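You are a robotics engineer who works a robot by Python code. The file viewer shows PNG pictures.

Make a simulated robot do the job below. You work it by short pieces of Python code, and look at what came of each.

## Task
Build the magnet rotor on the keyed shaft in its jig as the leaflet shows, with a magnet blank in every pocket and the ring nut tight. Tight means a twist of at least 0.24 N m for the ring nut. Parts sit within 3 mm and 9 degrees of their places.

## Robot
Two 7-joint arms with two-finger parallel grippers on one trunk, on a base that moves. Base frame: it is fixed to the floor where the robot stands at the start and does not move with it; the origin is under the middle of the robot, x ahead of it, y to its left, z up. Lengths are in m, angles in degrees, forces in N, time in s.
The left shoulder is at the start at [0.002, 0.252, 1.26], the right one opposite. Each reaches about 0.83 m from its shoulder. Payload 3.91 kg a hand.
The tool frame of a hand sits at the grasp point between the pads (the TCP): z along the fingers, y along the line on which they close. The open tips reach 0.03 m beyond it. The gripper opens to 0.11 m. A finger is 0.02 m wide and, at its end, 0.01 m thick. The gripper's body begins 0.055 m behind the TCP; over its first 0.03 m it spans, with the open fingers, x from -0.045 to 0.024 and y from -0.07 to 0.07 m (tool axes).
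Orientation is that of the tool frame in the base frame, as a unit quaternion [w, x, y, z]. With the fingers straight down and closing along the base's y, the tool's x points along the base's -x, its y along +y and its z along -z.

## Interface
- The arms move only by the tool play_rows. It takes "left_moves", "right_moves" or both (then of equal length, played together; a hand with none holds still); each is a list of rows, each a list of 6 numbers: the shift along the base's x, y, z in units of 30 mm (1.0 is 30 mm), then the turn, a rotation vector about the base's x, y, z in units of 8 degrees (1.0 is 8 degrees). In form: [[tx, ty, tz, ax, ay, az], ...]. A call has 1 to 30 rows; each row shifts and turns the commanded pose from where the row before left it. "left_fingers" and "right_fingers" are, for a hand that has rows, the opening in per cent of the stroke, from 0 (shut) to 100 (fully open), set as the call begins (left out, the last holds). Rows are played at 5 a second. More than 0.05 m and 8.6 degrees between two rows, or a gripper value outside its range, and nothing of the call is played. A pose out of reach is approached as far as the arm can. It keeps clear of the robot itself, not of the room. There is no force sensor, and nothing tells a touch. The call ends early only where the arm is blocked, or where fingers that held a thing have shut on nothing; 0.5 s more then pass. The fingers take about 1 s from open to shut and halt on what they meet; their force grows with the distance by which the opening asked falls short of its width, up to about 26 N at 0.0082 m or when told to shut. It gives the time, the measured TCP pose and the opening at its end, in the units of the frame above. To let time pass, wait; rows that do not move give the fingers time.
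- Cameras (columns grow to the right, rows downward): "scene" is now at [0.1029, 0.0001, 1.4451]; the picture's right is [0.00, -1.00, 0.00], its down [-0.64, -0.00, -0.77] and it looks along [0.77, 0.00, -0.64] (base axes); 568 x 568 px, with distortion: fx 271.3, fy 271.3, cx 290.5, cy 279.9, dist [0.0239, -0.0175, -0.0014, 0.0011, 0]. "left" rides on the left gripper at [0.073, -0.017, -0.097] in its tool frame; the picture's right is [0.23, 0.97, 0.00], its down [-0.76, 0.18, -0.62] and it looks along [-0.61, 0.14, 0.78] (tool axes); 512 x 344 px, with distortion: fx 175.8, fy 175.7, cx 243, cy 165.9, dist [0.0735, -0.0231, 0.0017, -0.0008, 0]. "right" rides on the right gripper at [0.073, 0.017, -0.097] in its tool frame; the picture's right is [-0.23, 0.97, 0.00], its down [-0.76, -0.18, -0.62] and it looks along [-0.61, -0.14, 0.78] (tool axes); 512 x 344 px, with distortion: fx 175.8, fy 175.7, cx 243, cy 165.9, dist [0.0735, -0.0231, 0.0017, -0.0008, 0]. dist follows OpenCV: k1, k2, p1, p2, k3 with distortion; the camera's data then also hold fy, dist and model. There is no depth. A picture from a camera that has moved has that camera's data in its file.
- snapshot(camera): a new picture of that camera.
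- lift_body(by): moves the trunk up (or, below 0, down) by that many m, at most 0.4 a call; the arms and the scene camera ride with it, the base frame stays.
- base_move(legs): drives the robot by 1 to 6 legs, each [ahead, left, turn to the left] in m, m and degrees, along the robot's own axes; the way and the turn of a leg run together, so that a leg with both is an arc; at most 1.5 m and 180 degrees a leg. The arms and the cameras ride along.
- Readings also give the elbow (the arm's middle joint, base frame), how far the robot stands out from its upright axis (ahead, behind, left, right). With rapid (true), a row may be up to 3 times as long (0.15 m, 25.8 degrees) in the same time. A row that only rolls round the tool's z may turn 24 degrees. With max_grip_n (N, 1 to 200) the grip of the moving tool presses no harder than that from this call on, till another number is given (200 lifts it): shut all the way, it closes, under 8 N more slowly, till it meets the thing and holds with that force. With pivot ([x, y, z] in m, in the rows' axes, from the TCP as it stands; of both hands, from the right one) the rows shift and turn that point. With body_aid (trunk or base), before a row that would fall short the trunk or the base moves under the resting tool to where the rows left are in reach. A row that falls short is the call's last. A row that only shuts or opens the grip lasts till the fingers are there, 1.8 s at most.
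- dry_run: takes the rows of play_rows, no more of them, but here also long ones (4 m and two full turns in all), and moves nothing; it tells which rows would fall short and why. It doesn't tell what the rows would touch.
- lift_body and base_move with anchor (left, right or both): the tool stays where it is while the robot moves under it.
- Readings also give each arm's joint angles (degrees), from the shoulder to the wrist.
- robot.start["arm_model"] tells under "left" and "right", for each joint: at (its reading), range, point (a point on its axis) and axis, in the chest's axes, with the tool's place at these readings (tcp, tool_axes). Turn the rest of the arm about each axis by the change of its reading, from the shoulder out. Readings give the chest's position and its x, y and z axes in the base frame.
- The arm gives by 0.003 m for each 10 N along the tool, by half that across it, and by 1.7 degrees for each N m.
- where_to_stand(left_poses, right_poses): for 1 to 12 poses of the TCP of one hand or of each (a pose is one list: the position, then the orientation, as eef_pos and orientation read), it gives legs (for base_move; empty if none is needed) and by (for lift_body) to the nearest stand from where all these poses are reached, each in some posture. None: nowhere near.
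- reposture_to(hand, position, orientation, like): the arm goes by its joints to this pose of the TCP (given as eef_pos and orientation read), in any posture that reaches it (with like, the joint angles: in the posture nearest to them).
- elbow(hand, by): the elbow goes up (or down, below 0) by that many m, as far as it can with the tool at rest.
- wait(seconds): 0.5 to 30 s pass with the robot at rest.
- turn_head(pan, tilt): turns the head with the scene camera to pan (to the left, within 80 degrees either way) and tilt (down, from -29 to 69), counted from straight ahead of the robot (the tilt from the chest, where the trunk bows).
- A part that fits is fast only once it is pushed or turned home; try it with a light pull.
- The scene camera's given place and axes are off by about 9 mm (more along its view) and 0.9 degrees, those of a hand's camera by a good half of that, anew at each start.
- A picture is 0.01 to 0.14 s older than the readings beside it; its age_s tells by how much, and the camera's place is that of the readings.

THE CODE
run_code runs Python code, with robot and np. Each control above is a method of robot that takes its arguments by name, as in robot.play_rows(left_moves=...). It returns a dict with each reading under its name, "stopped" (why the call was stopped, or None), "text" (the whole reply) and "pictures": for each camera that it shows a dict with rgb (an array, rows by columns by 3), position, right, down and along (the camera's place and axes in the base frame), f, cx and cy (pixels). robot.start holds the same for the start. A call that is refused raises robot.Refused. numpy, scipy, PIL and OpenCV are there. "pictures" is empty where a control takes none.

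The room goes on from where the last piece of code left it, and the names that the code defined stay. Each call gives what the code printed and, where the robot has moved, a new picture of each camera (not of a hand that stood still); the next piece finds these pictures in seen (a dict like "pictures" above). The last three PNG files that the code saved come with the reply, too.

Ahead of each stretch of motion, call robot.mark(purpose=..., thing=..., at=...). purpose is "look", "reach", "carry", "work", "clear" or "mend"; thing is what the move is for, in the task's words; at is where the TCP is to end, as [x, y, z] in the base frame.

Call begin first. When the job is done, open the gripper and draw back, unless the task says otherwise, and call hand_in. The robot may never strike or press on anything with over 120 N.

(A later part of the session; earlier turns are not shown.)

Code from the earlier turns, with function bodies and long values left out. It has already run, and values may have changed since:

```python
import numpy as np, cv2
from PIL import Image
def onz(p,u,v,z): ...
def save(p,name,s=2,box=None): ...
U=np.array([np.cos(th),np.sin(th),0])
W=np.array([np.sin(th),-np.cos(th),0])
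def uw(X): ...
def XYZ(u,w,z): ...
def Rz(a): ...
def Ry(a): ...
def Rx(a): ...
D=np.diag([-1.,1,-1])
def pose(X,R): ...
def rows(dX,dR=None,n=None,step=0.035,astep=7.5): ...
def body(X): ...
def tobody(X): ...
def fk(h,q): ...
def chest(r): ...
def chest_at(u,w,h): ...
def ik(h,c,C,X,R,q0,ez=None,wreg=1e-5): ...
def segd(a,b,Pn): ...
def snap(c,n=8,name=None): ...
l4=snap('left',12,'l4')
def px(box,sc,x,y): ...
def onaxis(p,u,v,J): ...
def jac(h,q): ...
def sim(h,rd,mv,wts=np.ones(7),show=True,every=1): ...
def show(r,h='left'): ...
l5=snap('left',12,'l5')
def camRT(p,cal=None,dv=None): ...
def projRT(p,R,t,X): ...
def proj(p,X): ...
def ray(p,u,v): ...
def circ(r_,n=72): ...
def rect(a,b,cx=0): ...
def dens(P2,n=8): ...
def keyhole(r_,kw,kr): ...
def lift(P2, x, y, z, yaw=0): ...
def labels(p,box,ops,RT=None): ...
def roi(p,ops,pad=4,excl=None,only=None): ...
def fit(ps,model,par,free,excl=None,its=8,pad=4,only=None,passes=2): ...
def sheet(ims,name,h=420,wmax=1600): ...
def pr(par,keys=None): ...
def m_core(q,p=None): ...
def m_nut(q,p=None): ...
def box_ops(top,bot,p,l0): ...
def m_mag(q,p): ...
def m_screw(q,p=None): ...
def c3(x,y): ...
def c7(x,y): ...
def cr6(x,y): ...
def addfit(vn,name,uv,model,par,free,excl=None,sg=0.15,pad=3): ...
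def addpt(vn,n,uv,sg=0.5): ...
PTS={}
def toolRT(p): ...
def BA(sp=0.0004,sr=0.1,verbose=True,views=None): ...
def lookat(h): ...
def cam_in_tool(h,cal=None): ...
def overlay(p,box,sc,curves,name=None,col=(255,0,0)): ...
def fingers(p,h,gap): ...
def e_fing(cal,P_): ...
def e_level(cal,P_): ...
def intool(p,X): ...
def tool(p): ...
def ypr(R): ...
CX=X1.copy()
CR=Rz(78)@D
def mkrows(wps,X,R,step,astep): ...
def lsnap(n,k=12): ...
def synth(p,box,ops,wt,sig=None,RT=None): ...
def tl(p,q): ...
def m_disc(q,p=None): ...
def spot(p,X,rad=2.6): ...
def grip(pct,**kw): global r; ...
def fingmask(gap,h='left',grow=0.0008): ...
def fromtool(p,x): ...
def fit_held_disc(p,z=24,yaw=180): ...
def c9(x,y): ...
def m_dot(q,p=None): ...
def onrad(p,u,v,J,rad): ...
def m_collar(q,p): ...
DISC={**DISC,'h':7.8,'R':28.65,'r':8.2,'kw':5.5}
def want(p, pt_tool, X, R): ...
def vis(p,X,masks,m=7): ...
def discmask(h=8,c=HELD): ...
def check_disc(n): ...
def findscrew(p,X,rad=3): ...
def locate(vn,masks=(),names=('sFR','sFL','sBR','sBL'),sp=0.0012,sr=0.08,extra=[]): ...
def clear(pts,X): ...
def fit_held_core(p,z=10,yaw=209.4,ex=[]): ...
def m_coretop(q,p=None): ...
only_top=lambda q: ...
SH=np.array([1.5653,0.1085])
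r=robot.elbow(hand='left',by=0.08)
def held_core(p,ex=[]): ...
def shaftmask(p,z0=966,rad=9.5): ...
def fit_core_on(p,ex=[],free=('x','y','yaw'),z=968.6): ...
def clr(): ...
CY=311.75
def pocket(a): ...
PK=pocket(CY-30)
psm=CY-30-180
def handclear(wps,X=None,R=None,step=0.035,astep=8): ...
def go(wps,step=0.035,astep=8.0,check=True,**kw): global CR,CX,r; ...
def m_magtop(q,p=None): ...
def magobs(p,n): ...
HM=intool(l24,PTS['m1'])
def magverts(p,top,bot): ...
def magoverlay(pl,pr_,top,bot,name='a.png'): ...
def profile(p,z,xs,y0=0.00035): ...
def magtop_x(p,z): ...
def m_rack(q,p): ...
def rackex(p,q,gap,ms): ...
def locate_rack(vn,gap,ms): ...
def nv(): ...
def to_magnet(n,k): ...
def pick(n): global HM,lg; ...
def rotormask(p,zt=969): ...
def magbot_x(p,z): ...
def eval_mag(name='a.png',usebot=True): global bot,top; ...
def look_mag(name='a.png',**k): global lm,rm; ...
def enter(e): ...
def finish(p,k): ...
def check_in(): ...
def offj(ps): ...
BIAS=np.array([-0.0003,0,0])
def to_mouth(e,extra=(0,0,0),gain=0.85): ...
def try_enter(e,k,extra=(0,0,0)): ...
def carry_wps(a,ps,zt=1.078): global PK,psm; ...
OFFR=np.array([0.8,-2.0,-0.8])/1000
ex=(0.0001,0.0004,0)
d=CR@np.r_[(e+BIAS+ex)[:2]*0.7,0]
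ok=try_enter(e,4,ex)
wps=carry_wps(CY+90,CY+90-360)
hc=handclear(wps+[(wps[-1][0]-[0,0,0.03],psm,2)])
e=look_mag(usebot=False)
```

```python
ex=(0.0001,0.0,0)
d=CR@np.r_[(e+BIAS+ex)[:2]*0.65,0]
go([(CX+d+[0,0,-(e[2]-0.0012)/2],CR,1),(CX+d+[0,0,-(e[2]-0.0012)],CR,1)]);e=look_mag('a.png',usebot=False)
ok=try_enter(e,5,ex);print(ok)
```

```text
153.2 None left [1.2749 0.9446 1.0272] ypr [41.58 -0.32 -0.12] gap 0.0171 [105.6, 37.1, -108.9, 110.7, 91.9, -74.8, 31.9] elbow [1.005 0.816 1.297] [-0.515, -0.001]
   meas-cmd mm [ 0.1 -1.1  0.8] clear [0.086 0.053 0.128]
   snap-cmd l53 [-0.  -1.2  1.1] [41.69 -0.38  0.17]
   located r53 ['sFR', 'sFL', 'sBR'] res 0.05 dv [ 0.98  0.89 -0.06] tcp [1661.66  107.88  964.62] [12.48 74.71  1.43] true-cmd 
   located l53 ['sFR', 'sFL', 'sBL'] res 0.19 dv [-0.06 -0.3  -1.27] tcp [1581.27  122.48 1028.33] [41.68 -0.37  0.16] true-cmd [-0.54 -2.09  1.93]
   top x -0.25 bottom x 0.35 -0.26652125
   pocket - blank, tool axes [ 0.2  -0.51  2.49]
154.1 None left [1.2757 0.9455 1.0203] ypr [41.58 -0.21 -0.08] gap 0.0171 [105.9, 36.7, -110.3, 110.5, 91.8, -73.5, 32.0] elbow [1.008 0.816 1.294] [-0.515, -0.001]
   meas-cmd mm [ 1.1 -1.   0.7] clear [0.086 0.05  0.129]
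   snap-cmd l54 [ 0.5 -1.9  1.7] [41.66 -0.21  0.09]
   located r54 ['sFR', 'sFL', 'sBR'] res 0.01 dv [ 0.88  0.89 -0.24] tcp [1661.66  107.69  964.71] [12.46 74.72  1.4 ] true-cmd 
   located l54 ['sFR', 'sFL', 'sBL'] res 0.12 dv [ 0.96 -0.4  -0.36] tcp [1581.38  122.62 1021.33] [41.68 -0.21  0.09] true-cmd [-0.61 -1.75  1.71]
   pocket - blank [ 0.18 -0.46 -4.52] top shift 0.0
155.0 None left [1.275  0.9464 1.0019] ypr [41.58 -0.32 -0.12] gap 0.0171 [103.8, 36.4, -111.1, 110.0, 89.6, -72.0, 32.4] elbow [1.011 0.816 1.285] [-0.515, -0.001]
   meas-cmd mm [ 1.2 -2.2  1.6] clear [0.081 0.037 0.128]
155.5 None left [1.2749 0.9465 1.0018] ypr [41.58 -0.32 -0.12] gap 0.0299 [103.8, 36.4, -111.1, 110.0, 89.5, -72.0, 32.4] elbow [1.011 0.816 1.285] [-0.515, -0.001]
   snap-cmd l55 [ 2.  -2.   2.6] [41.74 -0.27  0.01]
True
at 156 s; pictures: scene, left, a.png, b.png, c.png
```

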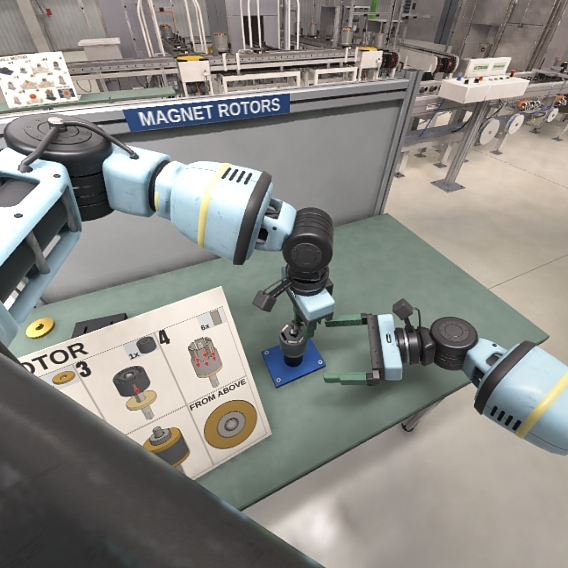

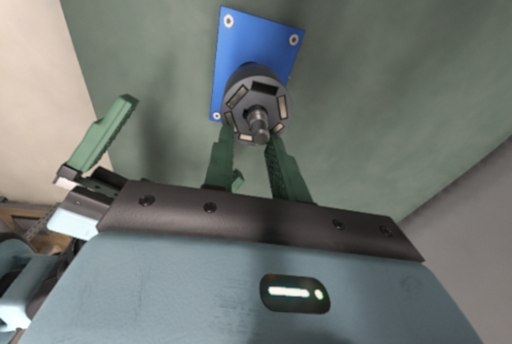

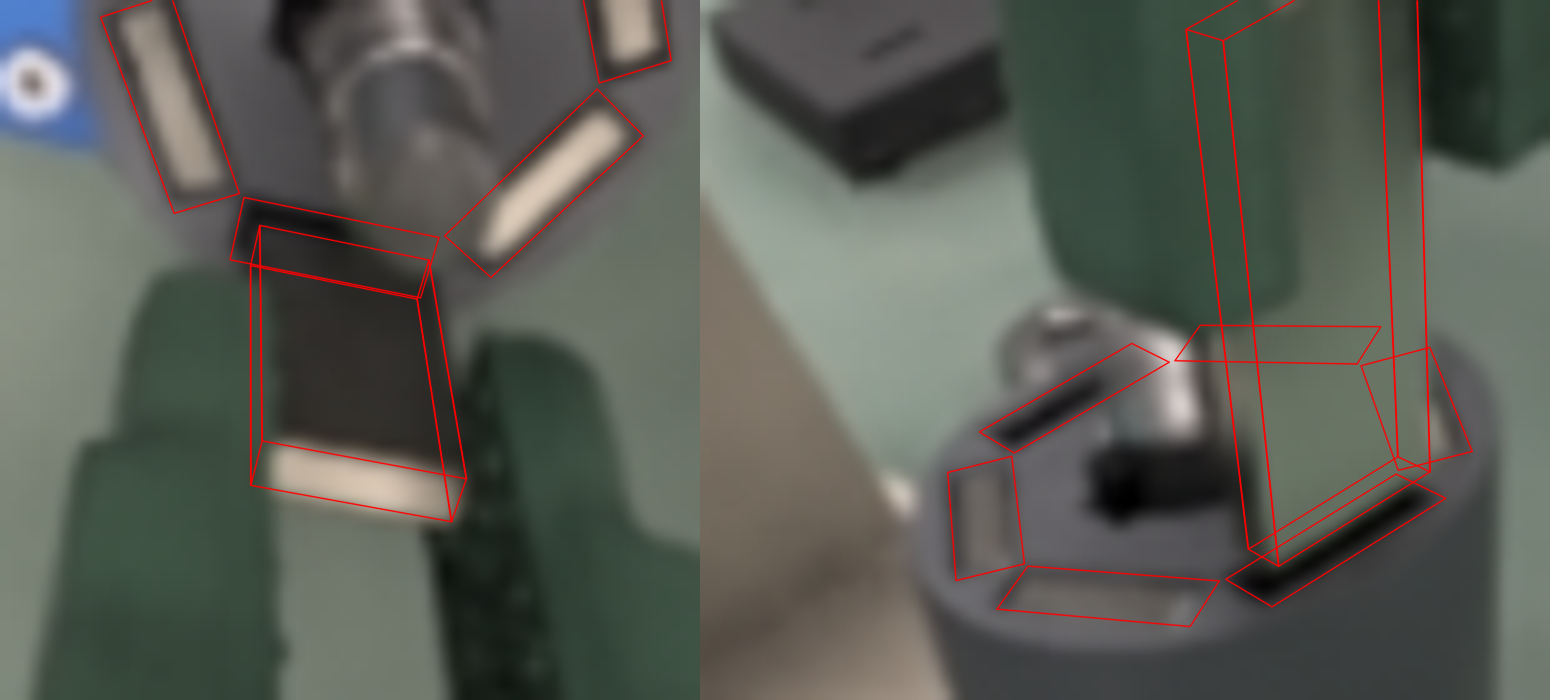

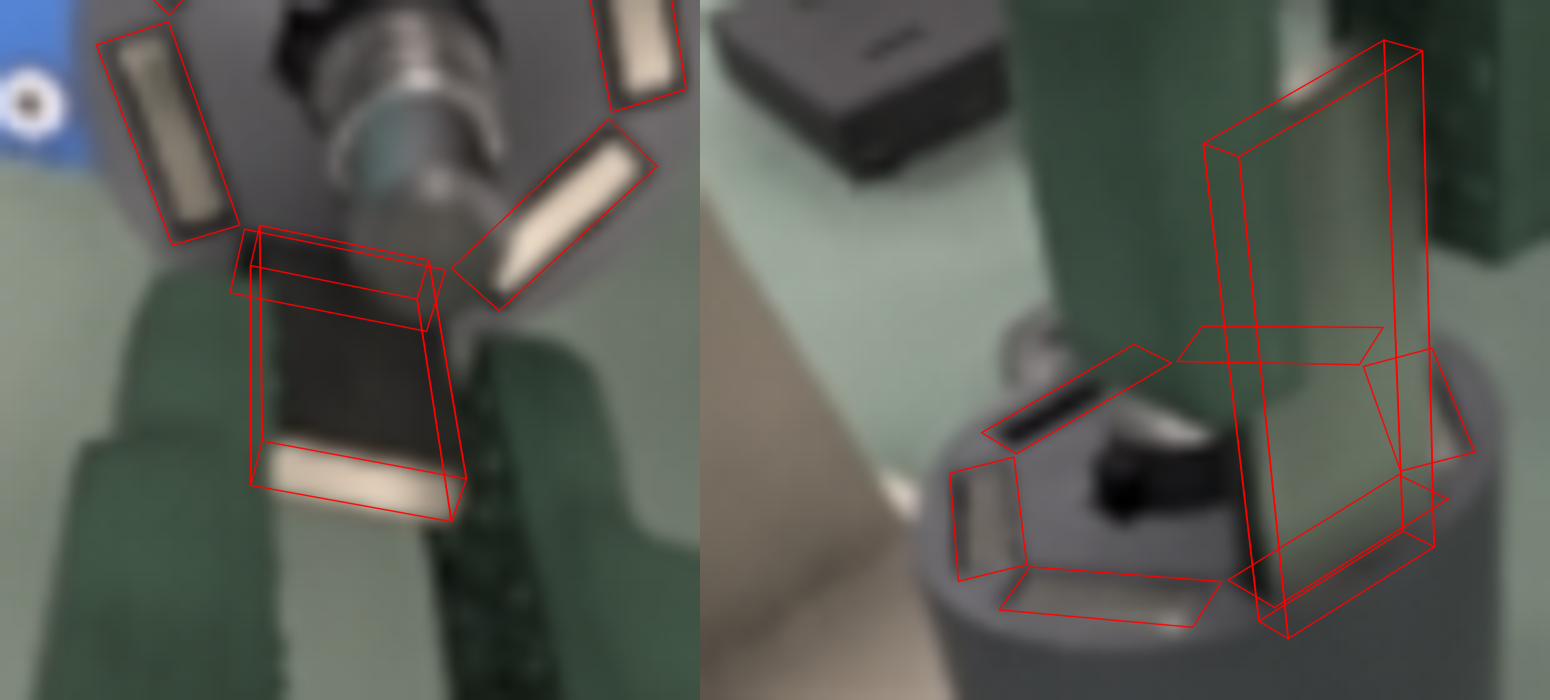

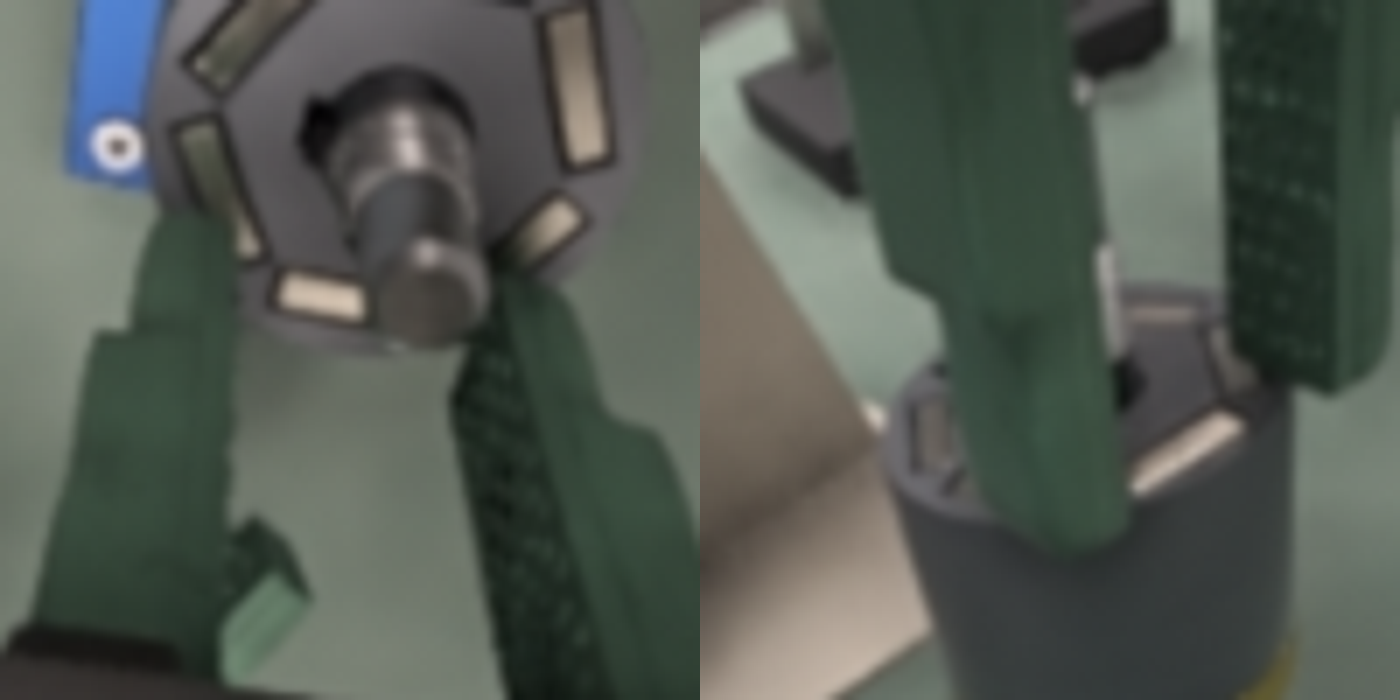

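```python
w_=to_magnet('m2',6);w_[1]=(XYZ(1.27,0.84,1.06),w_[1][1]);print(handclear(w_).min())
go(w_);pick('m2')
wps=carry_wps(CY-90,CY-90-360);wps[2]=(wps[2][0],-62);wps[3]=(XYZ(1.235,0.83,1.065),-105);wps[4]=(np.r_[wps[4][0][:2],1.066],wps[4][1])
full=wps+[(wps[-1][0]-[0,0,0.03],psm,2)];hc=handclear(full);print(hc)
mv,_,_=mkrows(full,CX,CR,0.035,8);print(sim('left',r,mv,show=False)[-1],len(mv),robot.dry_run(left_moves=mv[:30])['text'])
assert hc.min()>0.018
robot.mark(purpose="carry",thing="magnet blank 6",at=[PK[0],PK[1],1.002])
go(wps);e=look_mag(usebot=False)
```

```text
0.026
160.2 None left [0.821  0.7755 0.944 ] ypr [33.72 -0.04 -0.25] gap 0.0299 [106.0, 117.2, -118.6, 115.5, 77.3, -73.8, -47.2] elbow [0.613 0.983 1.227] [-0.515, -0.001]
   meas-cmd mm [2.4 1.8 1.2] clear [0.058 0.053 0.185]
   snap-cmd l56 [0.6 0.1 1. ] [33.77 -0.11 -0.27]
   rack l56 rms 3.55 dv [0.48 1.25 2.  ] true-cmd [1.79 2.08 0.17]
   blank in tool [ 2.35 -3.09 37.13] by rack [ 3.16 -2.67 37.12]
161.0 None left [0.8169 0.7773 0.9233] ypr [33.72 -0.15 -0.29] gap 0.0299 [106.9, 117.2, -122.7, 114.3, 75.7, -70.8, -47.3] elbow [0.613 0.985 1.223] [-0.515, -0.001]
   meas-cmd mm [ 0.5  1.9 -0.9] clear [0.054 0.047 0.184]
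161.6 None left [0.8169 0.7773 0.9232] ypr [33.72 -0.15 -0.29] gap 0.0171 [106.8, 117.2, -122.7, 114.3, 75.6, -70.8, -47.3] elbow [0.613 0.985 1.223] [-0.515, -0.001]
   snap-cmd l57 [-0.3 -0.4 -0.8] [33.71 -0.24 -0.08]
   rack l57 rms 3.19 dv [0.11 0.91 0.43] true-cmd [ 0.33  0.37 -0.56]
   held [-1.35  1.18 17.76] (np.float64(-0.0019000000000000423), np.float64(0.004399999999999973))
[0.079 0.079 0.079 0.082 0.094 0.099 0.098 0.098 0.1   0.104 0.103 0.099
 0.098 0.099 0.104 0.107 0.097 0.09  0.087 0.087 0.087 0.073 0.061 0.052
 0.046 0.044 0.043 0.043 0.043 0.042 0.041]
(array([ 101.2908,   43.593 , -108.9359,  117.7416,   85.5165,  -74.7216,
       -145.9104]), array([0.073, 0.016, 0.089])) 31 every row is in reach
167.9 None left [1.2321 0.946  1.0287] ypr [-138.53    0.      0.  ] gap 0.0167 [104.2, 44.3, -106.3, 119.2, 89.2, -77.8, -146.1] elbow [0.965 0.806 1.29 ] [-0.515, -0.001]
   meas-cmd mm [ 1.7 -1.9 -0.6] clear [0.079 0.039 0.089]
   snap-cmd l58 [ 3.5 -1.3  0.9] [-138.33    0.01    0.1 ]
   located r58 ['sFR', 'sFL', 'sBR'] res 0.04 dv [0.92 0.99 0.25] tcp [1661.69  107.9   964.51] [12.54 74.69  1.51] true-cmd 
   located l58 ['sFR', 'sBR'] res 0.08 dv [-0.79  0.09 -0.39] tcp [1551.68   95.6  1030.48] [-138.38    0.01    0.09] true-cmd [ 2.92 -0.68  1.22]
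   top x -1.9 bottom x -1.35 -0.5303454
   pocket - blank, tool axes [-0.29 -0.8   5.32]
at 168 s; pictures: scene, left, a.png
```

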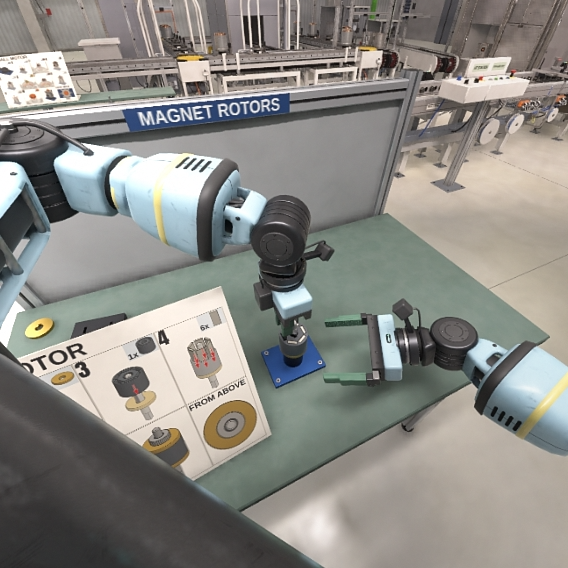

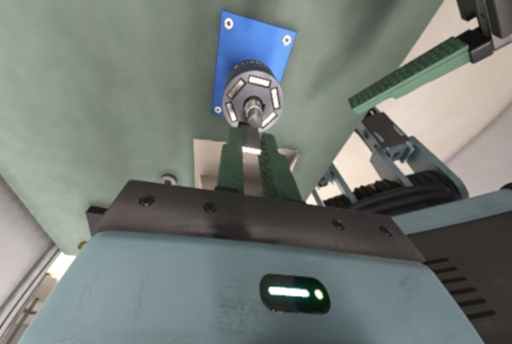

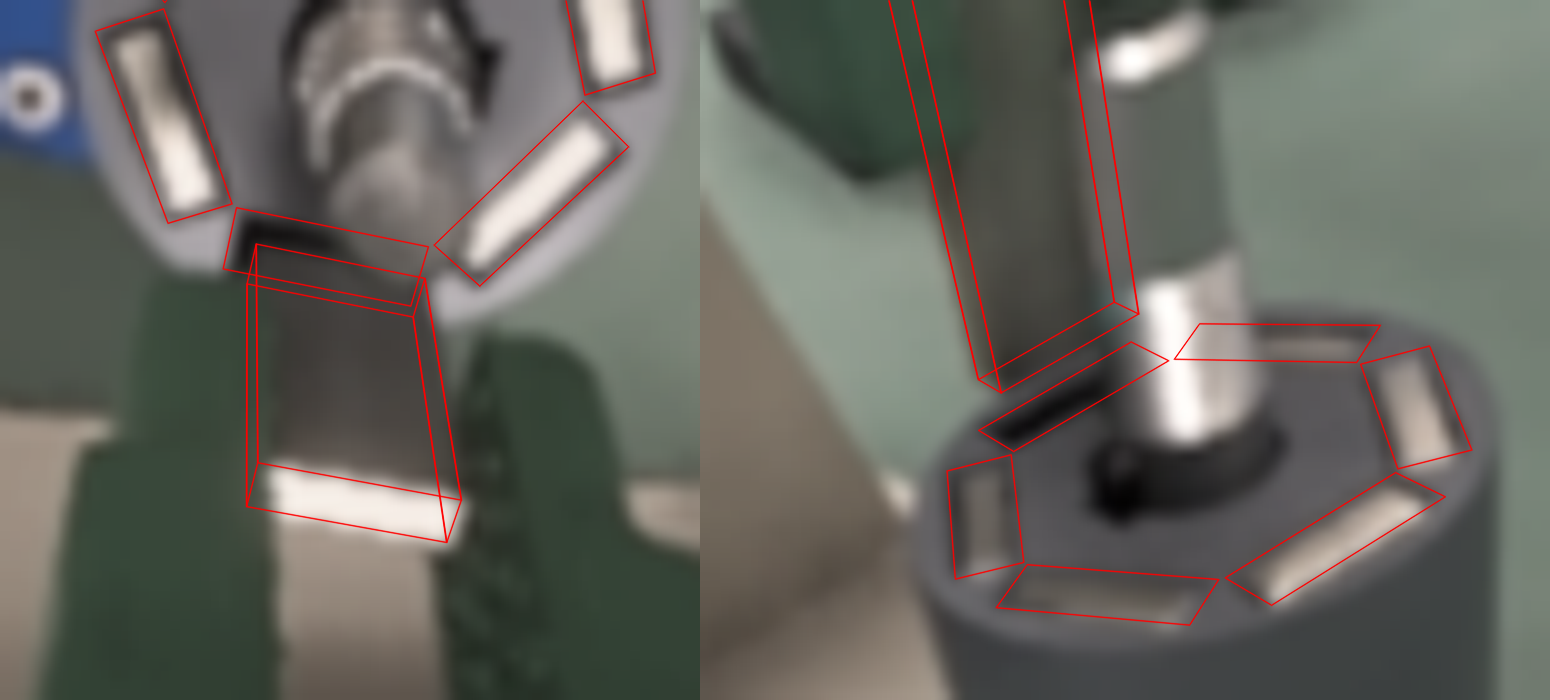

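```python
def finish(p,k):
    z=tool(p)[1][2];go([(CX+[0,0,1.005-z],CR,3)])
    robot.mark(purpose="clear",thing="magnet blank %d"%k,at=[PK[0],PK[1],1.05]);grip(27)
    i=nv();p=lsnap('l'+i,6);q=snap('right',6,'r'+i)
    Image.fromarray(np.concatenate([overlay(p,(205,65,305,165),7,[]),overlay(q,(205,25,305,125),7,[])],1)).save('c.png')
ex=(0.0,0.0001,0)
d=CR@np.r_[(e+BIAS+ex)[:2]*0.65,0]
go([(CX+d+[0,0,-(e[2]-0.0012)/2],CR,1),(CX+d+[0,0,-(e[2]-0.0012)],CR,1)]);e=look_mag('a.png',usebot=False)
ok=try_enter(e,6,ex);print(ok)
```

```text
168.4 None left [1.2318 0.9465 1.0264] ypr [-138.53    0.      0.  ] gap 0.0167 [103.8, 44.3, -106.5, 119.2, 88.7, -77.5, -146.1] elbow [0.967 0.807 1.282] [-0.515, -0.001]
   meas-cmd mm [ 2.4 -2.6  1.3] clear [0.078 0.035 0.088]
   snap-cmd l59 [ 3.2 -3.2  2.1] [-138.28   -0.09    0.09]
   located r59 ['sFR', 'sFL', 'sBR'] res 0.08 dv [ 0.91  0.76 -0.05] tcp [1661.66  107.89  964.62] [12.37 74.71  1.33] true-cmd 
   located l59 ['sFR', 'sBR'] res 0.13 dv [-1.66 -1.88 -0.65] tcp [1550.94   95.84 1026.52] [-138.36   -0.06    0.05] true-cmd [ 2.78 -0.53  1.38]
   top x -1.9 bottom x -1.55 -0.997914
   pocket - blank, tool axes [ 0.17 -0.09  1.36]
169.4 None left [1.2311 0.9441 1.0211] ypr [-138.53    0.34   -0.24] gap 0.0167 [103.3, 44.7, -106.7, 119.4, 87.7, -76.9, -146.1] elbow [0.965 0.807 1.282] [-0.515, -0.001]
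   meas-cmd mm [ 0.4 -1.2  1.6] clear [0.077 0.032 0.087]
   snap-cmd l60 [ 1.  -1.1  3.2] [-138.49    0.32   -0.2 ]
   located r60 ['sFR', 'sFL', 'sBR'] res 0.06 dv [ 0.61  0.66 -0.52] tcp [1662.15  107.61  964.93] [12.36 74.73  1.33] true-cmd 
   located l60 ['sFR', 'sBR'] res 0.01 dv [ 0.44 -0.67 -0.35] tcp [1549.88   95.57 1022.48] [-138.5     0.33   -0.2 ] true-cmd [ 1.77 -0.75  3.  ]
   pocket - blank [ 0.77  0.65 -2.69] top shift 0.0
170.3 None left [1.2326 0.9451 1.0033] ypr [-138.42    0.23   -0.28] gap 0.0167 [101.3, 44.0, -107.6, 118.4, 85.5, -75.8, -145.8] elbow [0.968 0.807 1.271] [-0.515, -0.001]
   meas-cmd mm [ 2.2 -0.9  1.3] clear [0.072 0.018 0.088]
170.9 None left [1.2332 0.9432 1.0031] ypr [-138.53    0.16   -0.43] gap 0.0303 [101.3, 44.1, -107.6, 118.3, 85.5, -75.8, -146.0] elbow [0.968 0.807 1.271] [-0.515, -0.001]
   snap-cmd l61 [-0.5 -0.9  2.7] [-138.48    0.12   -0.33]
True
at 171 s; pictures: scene, left, a.png, b.png, c.png
```

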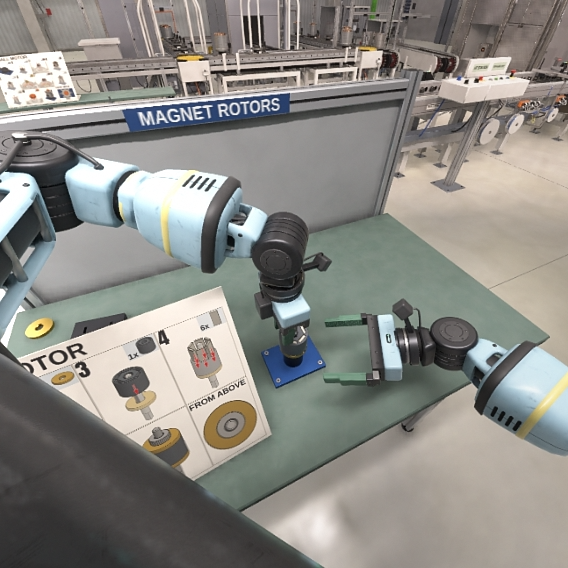

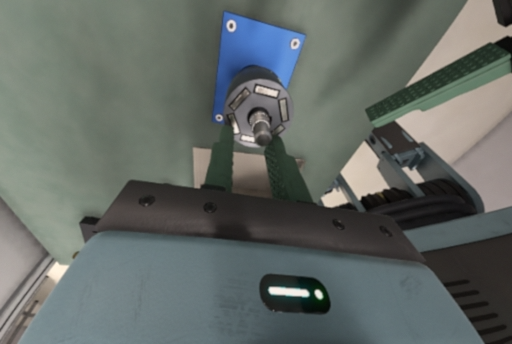

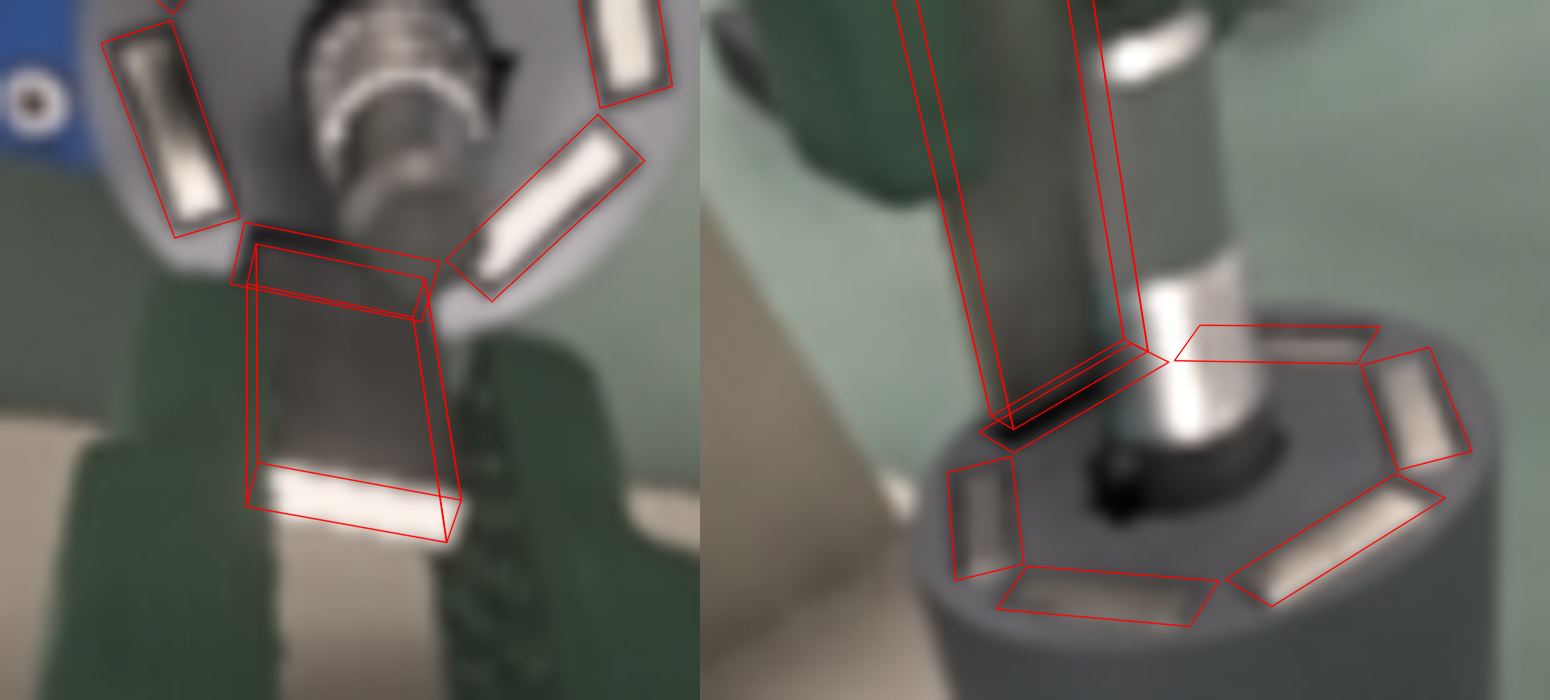

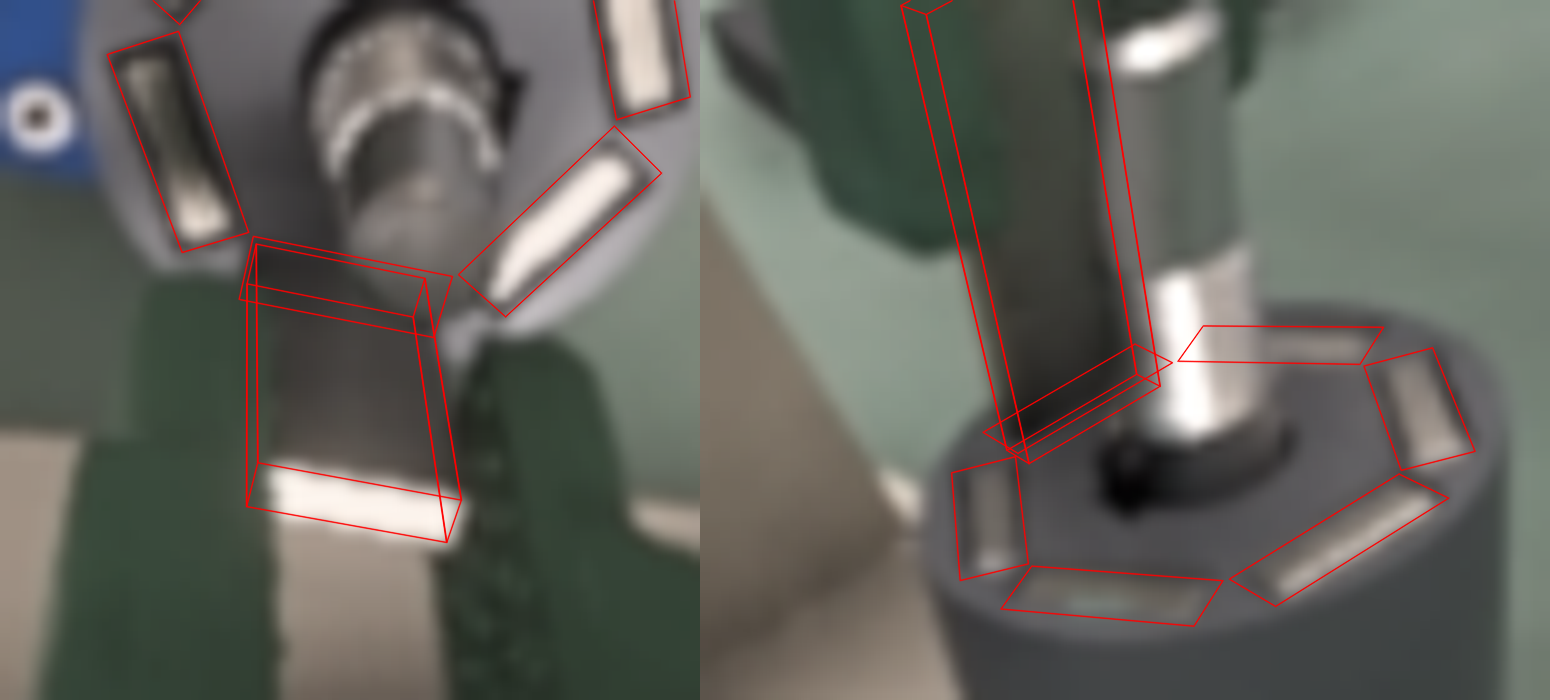

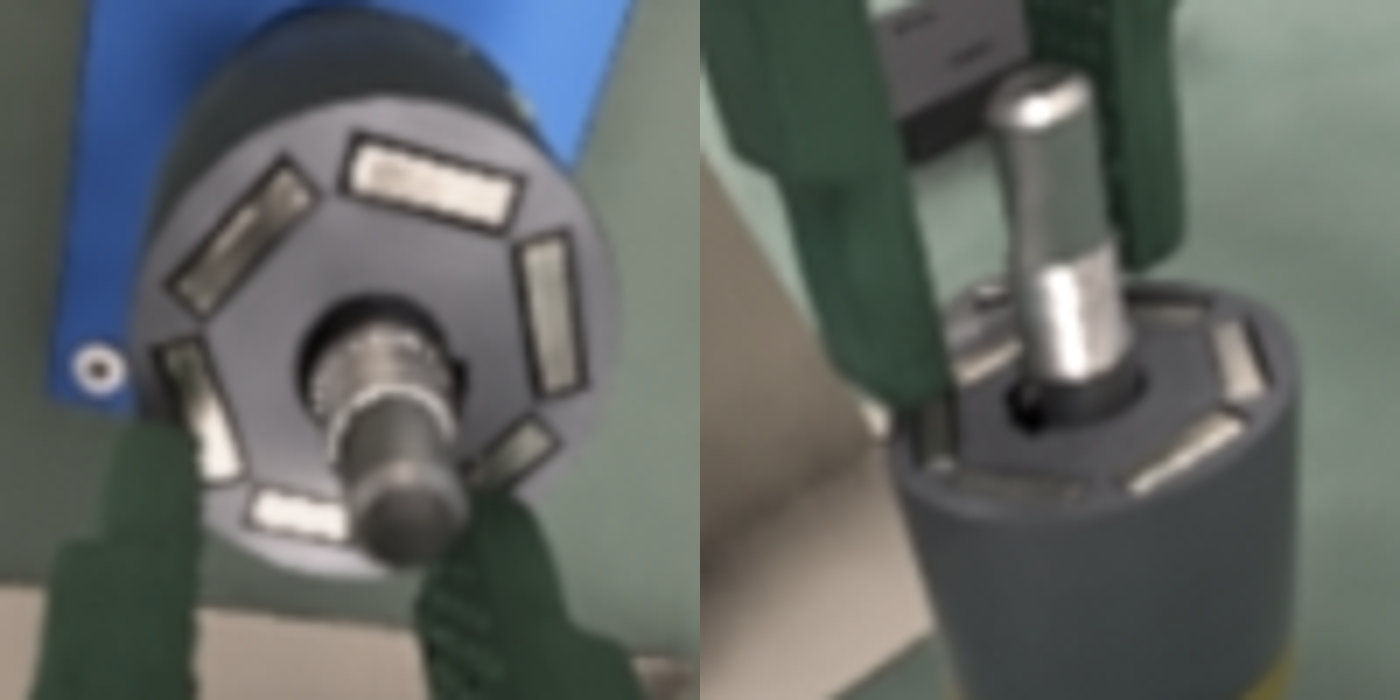

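```python
D1=PTS['d1'];print(uw(D1),uw(PTS['tc']))
q,_=fit([l4,l5],m_disc,{**DISC,'x':D1[0]*1000,'y':D1[1]*1000,'z':D1[2]*1000,'yaw':130},['x','y','yaw']);print(pr(q,['x','y','yaw']))
ps=ypr(CR)[0]
wps=[(np.r_[CX[:2],1.048],ps,2),(XYZ(1.235,0.84,1.06),-100,5),(XYZ(1.12,0.73,1.04),-36,8),(XYZ(0.88,0.66,1.0),60,12),(np.r_[D1[:2],0.95]+0.01*U+0.01*W-OFFR,124,8),(np.r_[D1[:2],0.908]-OFFR,130.5,2)]
mv,_,_=mkrows(wps,CX,CR,0.035,8);sim('left',r,mv,every=5);print(handclear(wps).min())
mvd,_,_=mkrows([w[:2]+(2,) for w in wps]+[(np.r_[D1[:2],0.888],130.5,1)],CX,CR,0.035,8);t=robot.dry_run(left_moves=mvd)['text'];print(t,len(mv))
```

```text
[0.718 0.623 0.865] [0.648 0.538 0.856]
{'yaw': 130.54, 'x': 949.88, 'y': 0.98, 'rms': 1.87}
0 [ 104.   45. -106.  119.   88.  -78. -146.] [1.233 0.942 1.027] [0.965 0.805 1.283] [0.078 0.036 0.089]
5 [ 107.   49. -105.  108.   94.  -81. -132.] [1.236 0.86  1.059] [0.936 0.803 1.295] [0.084 0.089 0.117]
10 [ 107.   60. -107.  104.   93.  -81. -107.] [1.179 0.784 1.052] [0.875 0.803 1.287] [0.08  0.125 0.152]
15 [ 108.   71. -109.  101.   92.  -81.  -81.] [1.101 0.723 1.038] [0.812 0.815 1.276] [0.075 0.159 0.212]
20 [ 108.   85. -110.  101.   89.  -81.  -54.] [1.001 0.694 1.022] [0.739 0.847 1.261] [0.067 0.152 0.25 ]
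25 [ 107.   95. -111.   96.   88.  -80.  -30.] [0.901 0.665 1.005] [0.691 0.882 1.249] [0.06  0.122 0.288]
30 [ 106.  102. -113.   86.   90.  -76.   -6.] [0.806 0.645 0.977] [0.665 0.908 1.242] [0.054 0.108 0.317]
35 [ 105.  100. -122.   70.   98.  -67.   13.] [0.725 0.625 0.932] [0.668 0.904 1.239] [0.052 0.108 0.343]
36 [ 104.   97. -128.   65.  104.  -62.   13.] [0.72  0.62  0.911] [0.68  0.892 1.239] [0.052 0.111 0.35 ]
0.041
every row is in reach 37
at 171 s; pictures: scene
```

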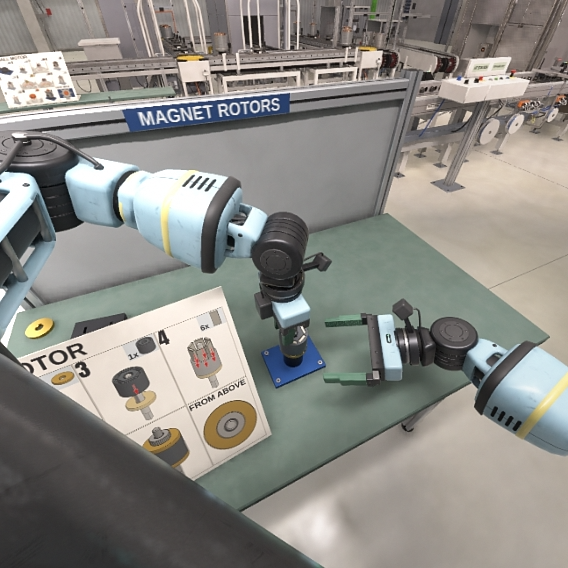

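```python
robot.mark(purpose="reach",thing="second end disc",at=[D1[0],D1[1],0.889])
go(wps,left_fingers=70)
i=nv();ld=lsnap('l'+i,10);rr=snap('right',10,'r'+i);save(rr,'c.png',8,(200,20,320,150))
uv=proj(ld,D1)[0];Y=ld['fl'][...,0]-ld['fl'][...,2];m=(Y>45)&(np.hypot(*(np.mgrid[0:344,0:512][::-1]-uv[:,None,None]))<45);yy,xx=np.nonzero(m);X=onz(ld,xx.mean(),yy.mean()+1.5,D1[2])*1000
qd,im=fit(ld,m_disc,{**DISC,'x':X[0],'y':X[1],'z':X[2],'yaw':130.5},['x','y','z','yaw'],pad=3,its=12);print(pr(qd),tl(ld,qd));sheet(im,'a.png',800)
```

```text
179.3 None left [0.7184 0.622  0.908 ] ypr [130.31  -0.2   -0.16] gap 0.0771 [105.3, 97.2, -130.4, 65.5, 103.1, -61.1, 13.7] elbow [0.676 0.894 1.239] [-0.515, -0.001]
   meas-cmd mm [ 0.7 -0.9 -0.8] clear [0.054 0.111 0.346]
   snap-cmd l62 [ 1.1 -2.7  0.2] [130.38  -0.27   0.  ]
{'z': 865.56, 'h': 7.8, 'R': 28.65, 'r': 8.2, 'kw': 5.5, 'kr': 10.87, 'yaw': 133.69, 'x': 948.48, 'y': -0.25, 'rms': 2.56, 'c': 1.03, 'ck': 0.94} [-0.93  1.77 43.48]
at 179 s; pictures: scene, left, c.png, a.png
```

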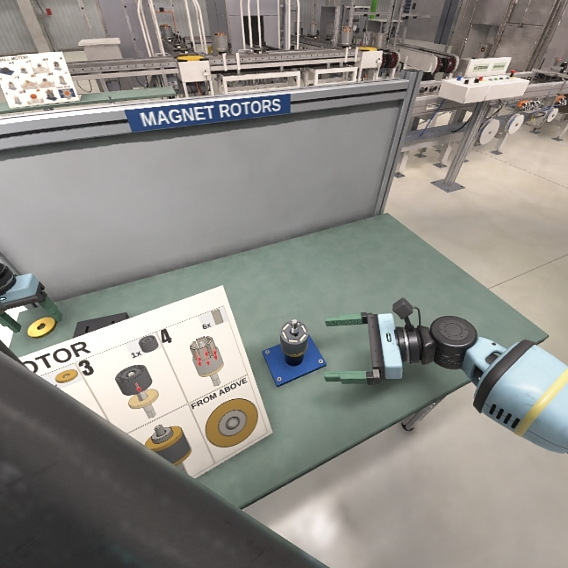

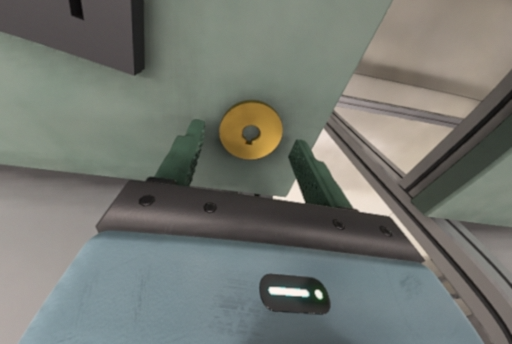

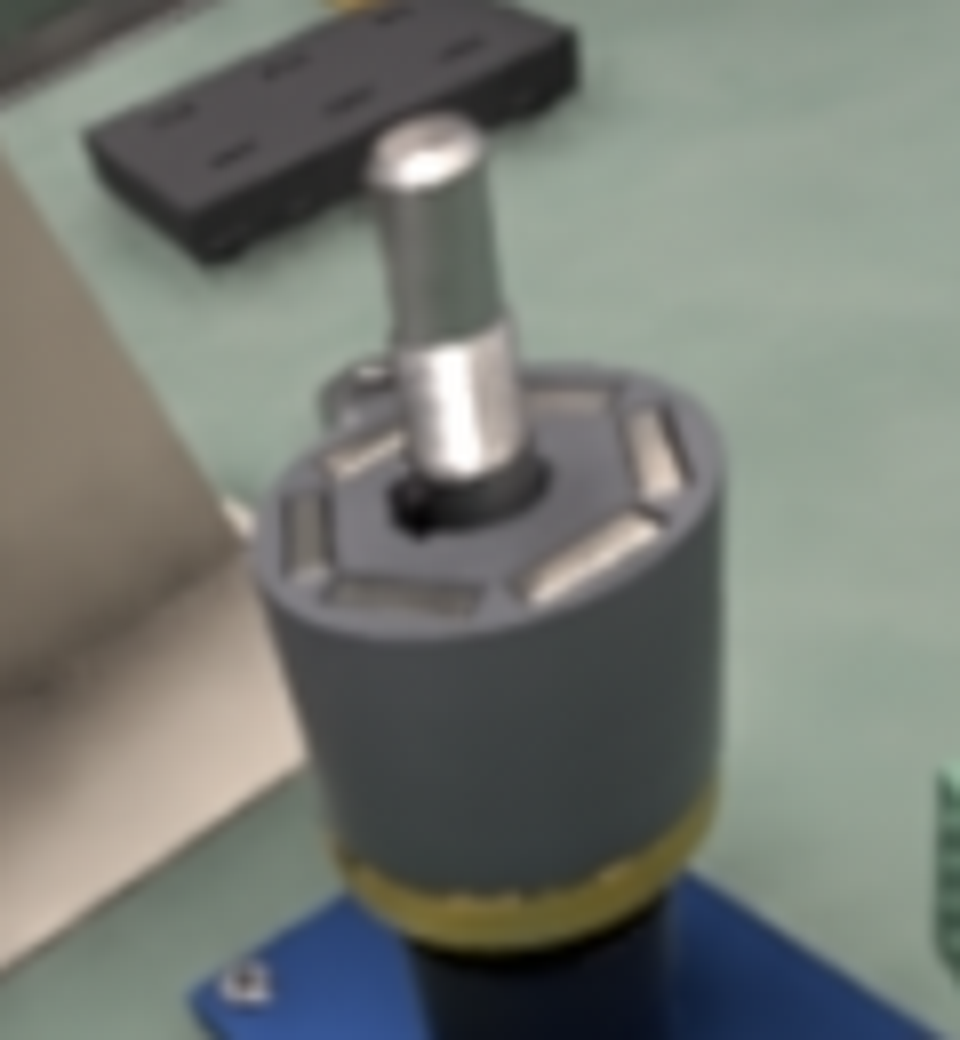

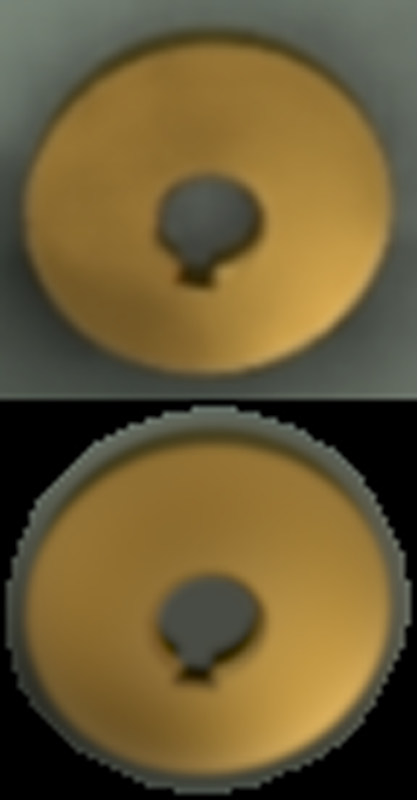

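```python
q2,_=fit(ld,m_disc,qd,['x','y','z','yaw','r','c','kw','ck','kr'],pad=3,its=15);print(pr(q2))
t_=tl(ld,qd)/1000
go([(CX+CR@(t_-[0,0.0003,0.025]),131.5,2)]);grip(0)
i=nv();lh=lsnap('l'+i,10)
def fit_held_disc2(p):
    X=fromtool(p,[0,0,0.025])*1000;ps=ypr(tool(p)[0])[0]
    q,im=fit(p,m_disc,{**DISC,'x':X[0],'y':X[1],'z':X[2],'yaw':ps+1},['x','y','z','yaw'],pad=2,excl=fingmask(0.0572),its=12)
    print('held disc',tl(p,q),'yaw rel',round(q['yaw']-ps,2),'rms',round(q['rms'],2));return tl(p,q)/1000,q['yaw']-ps,im
HELD,YD,im=fit_held_disc2(lh);sheet(im,'a.png',800)
assert 0.055<r['left_finger_gap']<0.059 and np.abs(HELD[:2]).max()<0.003
psd=311.7-360-1.0
Xh=np.r_[SH,1.0036+0.008+0.008]-Rz(psd)@D@HELD-offj(psd)
wps=[(CX+[0,0,0.045]+0.008*W,130,2),(XYZ(0.86,0.67,1.0),84,6),(XYZ(1.12,0.74,1.05),8,9),(XYZ(1.25,0.84,1.065),-33,5),(np.r_[Xh[:2],1.062],psd,4),(Xh,psd,2)]
print(handclear(wps+[(Xh-[0,0,0.045],psd,2)]))
robot.mark(purpose="carry",thing="second end disc",at=[*SH,1.002])
go(wps)
i=nv();ld=lsnap('l'+i,10);locate('l'+i,fingmask(0.0572)+discmask(c=HELD)+rotormask(ld));print(fromtool(ld,HELD)*1000)
h2,y2,im=fit_held_disc2(ld);save(ld,'b.png',8,(185,40,325,185))
```

```text
{'z': 865.75, 'h': 7.8, 'R': 28.65, 'r': 8.1, 'kw': 5.52, 'kr': 11.24, 'yaw': 133.11, 'x': 948.69, 'y': -0.57, 'rms': 2.24, 'c': 0.52, 'ck': 0.4}
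180.1 None left [0.7163 0.6212 0.8907] ypr [131.23  -0.25  -0.27] gap 0.0771 [103.5, 94.3, -135.1, 62.5, 109.3, -56.6, 11.9] elbow [0.689 0.884 1.243] [-0.515, -0.001]
   meas-cmd mm [ 0.5 -1.4  0.4] clear [0.054 0.115 0.35 ]
181.2 None left [0.7163 0.6212 0.8908] ypr [131.33  -0.3   -0.11] gap 0.0567 [103.5, 94.3, -135.0, 62.5, 109.3, -56.5, 12.2] elbow [0.689 0.884 1.243] [-0.515, -0.001]
   snap-cmd l63 [ 0.3 -2.3  0.8] [131.5   -0.26  -0.14]
held disc [ 0.26  0.5  26.53] yaw rel -0.93 rms 3.63
[0.199 0.195 0.185 0.176 0.171 0.168 0.168 0.171 0.175 0.183 0.168 0.145
 0.126 0.11  0.099 0.094 0.093 0.088 0.071 0.058 0.054 0.054 0.048 0.043
 0.037 0.037 0.037 0.036 0.035 0.035]
187.2 None left [1.2524 0.9456 1.0468] ypr [-49.54   0.1    0.21] gap 0.0569 [100.6, 42.3, -98.9, 115.8, 89.7, -83.0, -58.1] elbow [0.98  0.809 1.272] [-0.515, -0.001]
   meas-cmd mm [ 0.2 -0.1  1.6] clear [0.073 0.051 0.107]
   snap-cmd l64 [ 0.7 -0.2  2.8] [-49.5    0.1    0.24]
   located l64 ['sFL', 'sBR', 'sBL'] res 0.07 dv [ 0.06 -1.01 -1.06] tcp [1564.75  108.75 1048.2 ] [-49.51   0.13   0.23] true-cmd [-0.51  0.69  2.97]
[1565.0037  109.3925 1021.6762]
held disc [-1.3   0.99 28.06] yaw rel -1.38 rms 8.24
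at 187 s; pictures: scene, left, a.png, b.png
```

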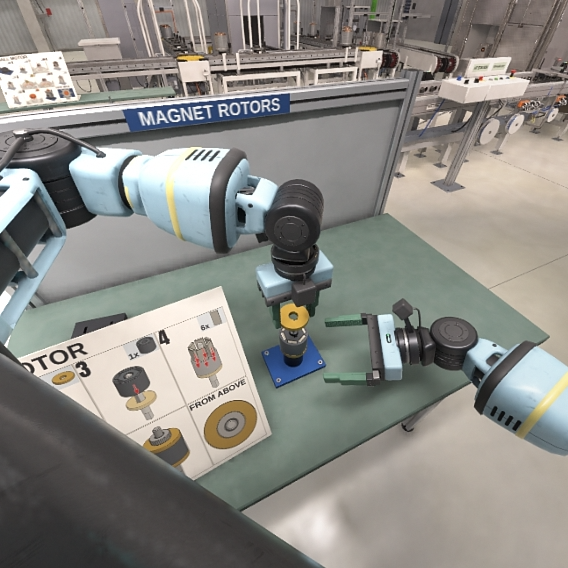

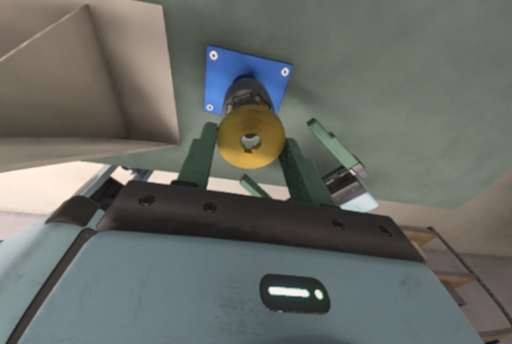

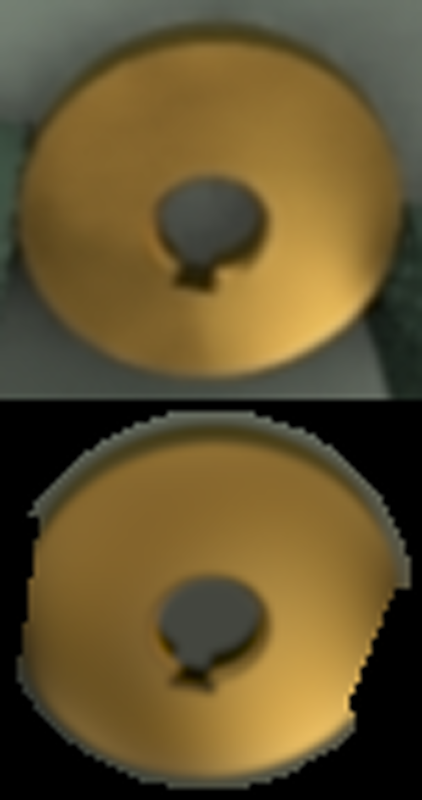

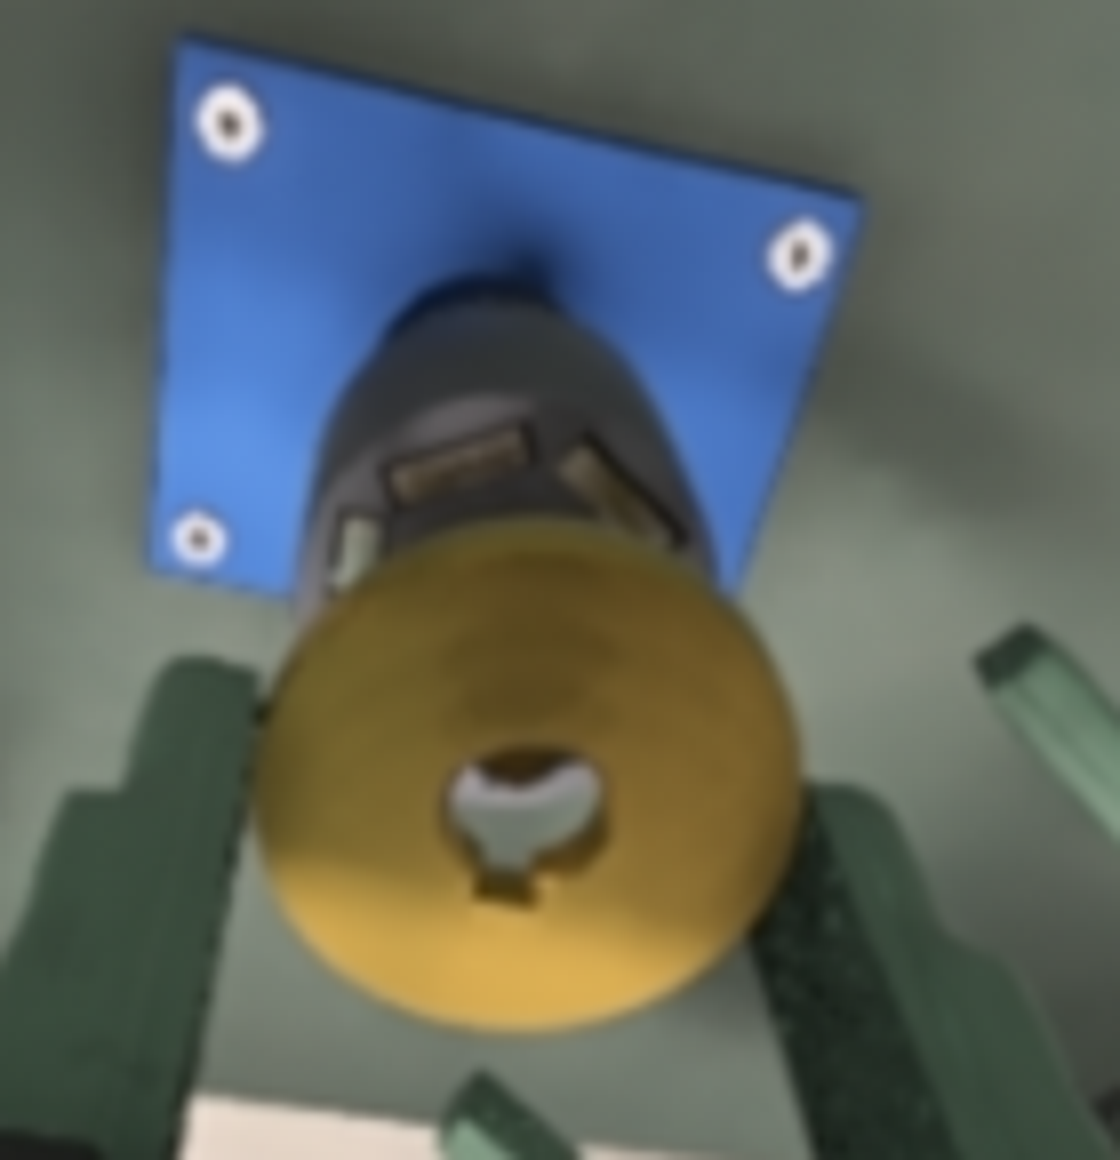

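```python
def disc_ov(p,box=(205,95,300,185)):
    X=fromtool(p,HELD)*1000;ps=ypr(tool(p)[0])[0]
    return overlay(p,box,8,[proj(p,lift(circ(28.65),*X)),proj(p,lift(circ(28.65),X[0],X[1],X[2]-7.8)),proj(p,lift(keyhole(9.1,7.2,11),*X,ps))])
a=disc_ov(lh);b=disc_ov(ld)
SH=np.array([1.5655,0.1086]);psd=-48.3
go([want(ld,HELD,[*SH,1.015],psd)+(1,),want(ld,HELD,[*SH,0.999],psd)+(2,),want(ld,HELD,[*SH,0.986],psd)+(2,)])
i=nv();ld=lsnap('l'+i,10);locate('l'+i,fingmask(0.0572)+discmask(c=HELD)+rotormask(ld));print(fromtool(ld,HELD)*1000);rr=snap('right',8,'r'+i)
Image.fromarray(np.concatenate([a,b],1)).save('a.png');Image.fromarray(np.concatenate([disc_ov(ld),overlay(rr,(215,25,305,115),8,[])],1)).save('b.png')
```

```text
188.5 None left [1.2527 0.9479 1.0112] ypr [-48.31   0.22  -0.35] gap 0.0569 [96.9, 41.3, -100.8, 114.7, 85.6, -80.7, -56.4] elbow [0.984 0.809 1.255] [-0.515, -0.001]
   meas-cmd mm [ 1.5 -1.   1.6] clear [0.062 0.024 0.108]
   snap-cmd l65 [ 2.3 -0.3  2.4] [-48.25   0.19  -0.25]
   located l65 ['sFL', 'sBR', 'sBL'] res 0.09 dv [-0.14 -0.13 -2.36] tcp [1566.65  107.89 1013.73] [-48.31   0.22  -0.24] true-cmd [0.84 0.5  4.17]
[1566.6975  108.4147  987.2002]
at 189 s; pictures: scene, left, a.png, b.png
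```

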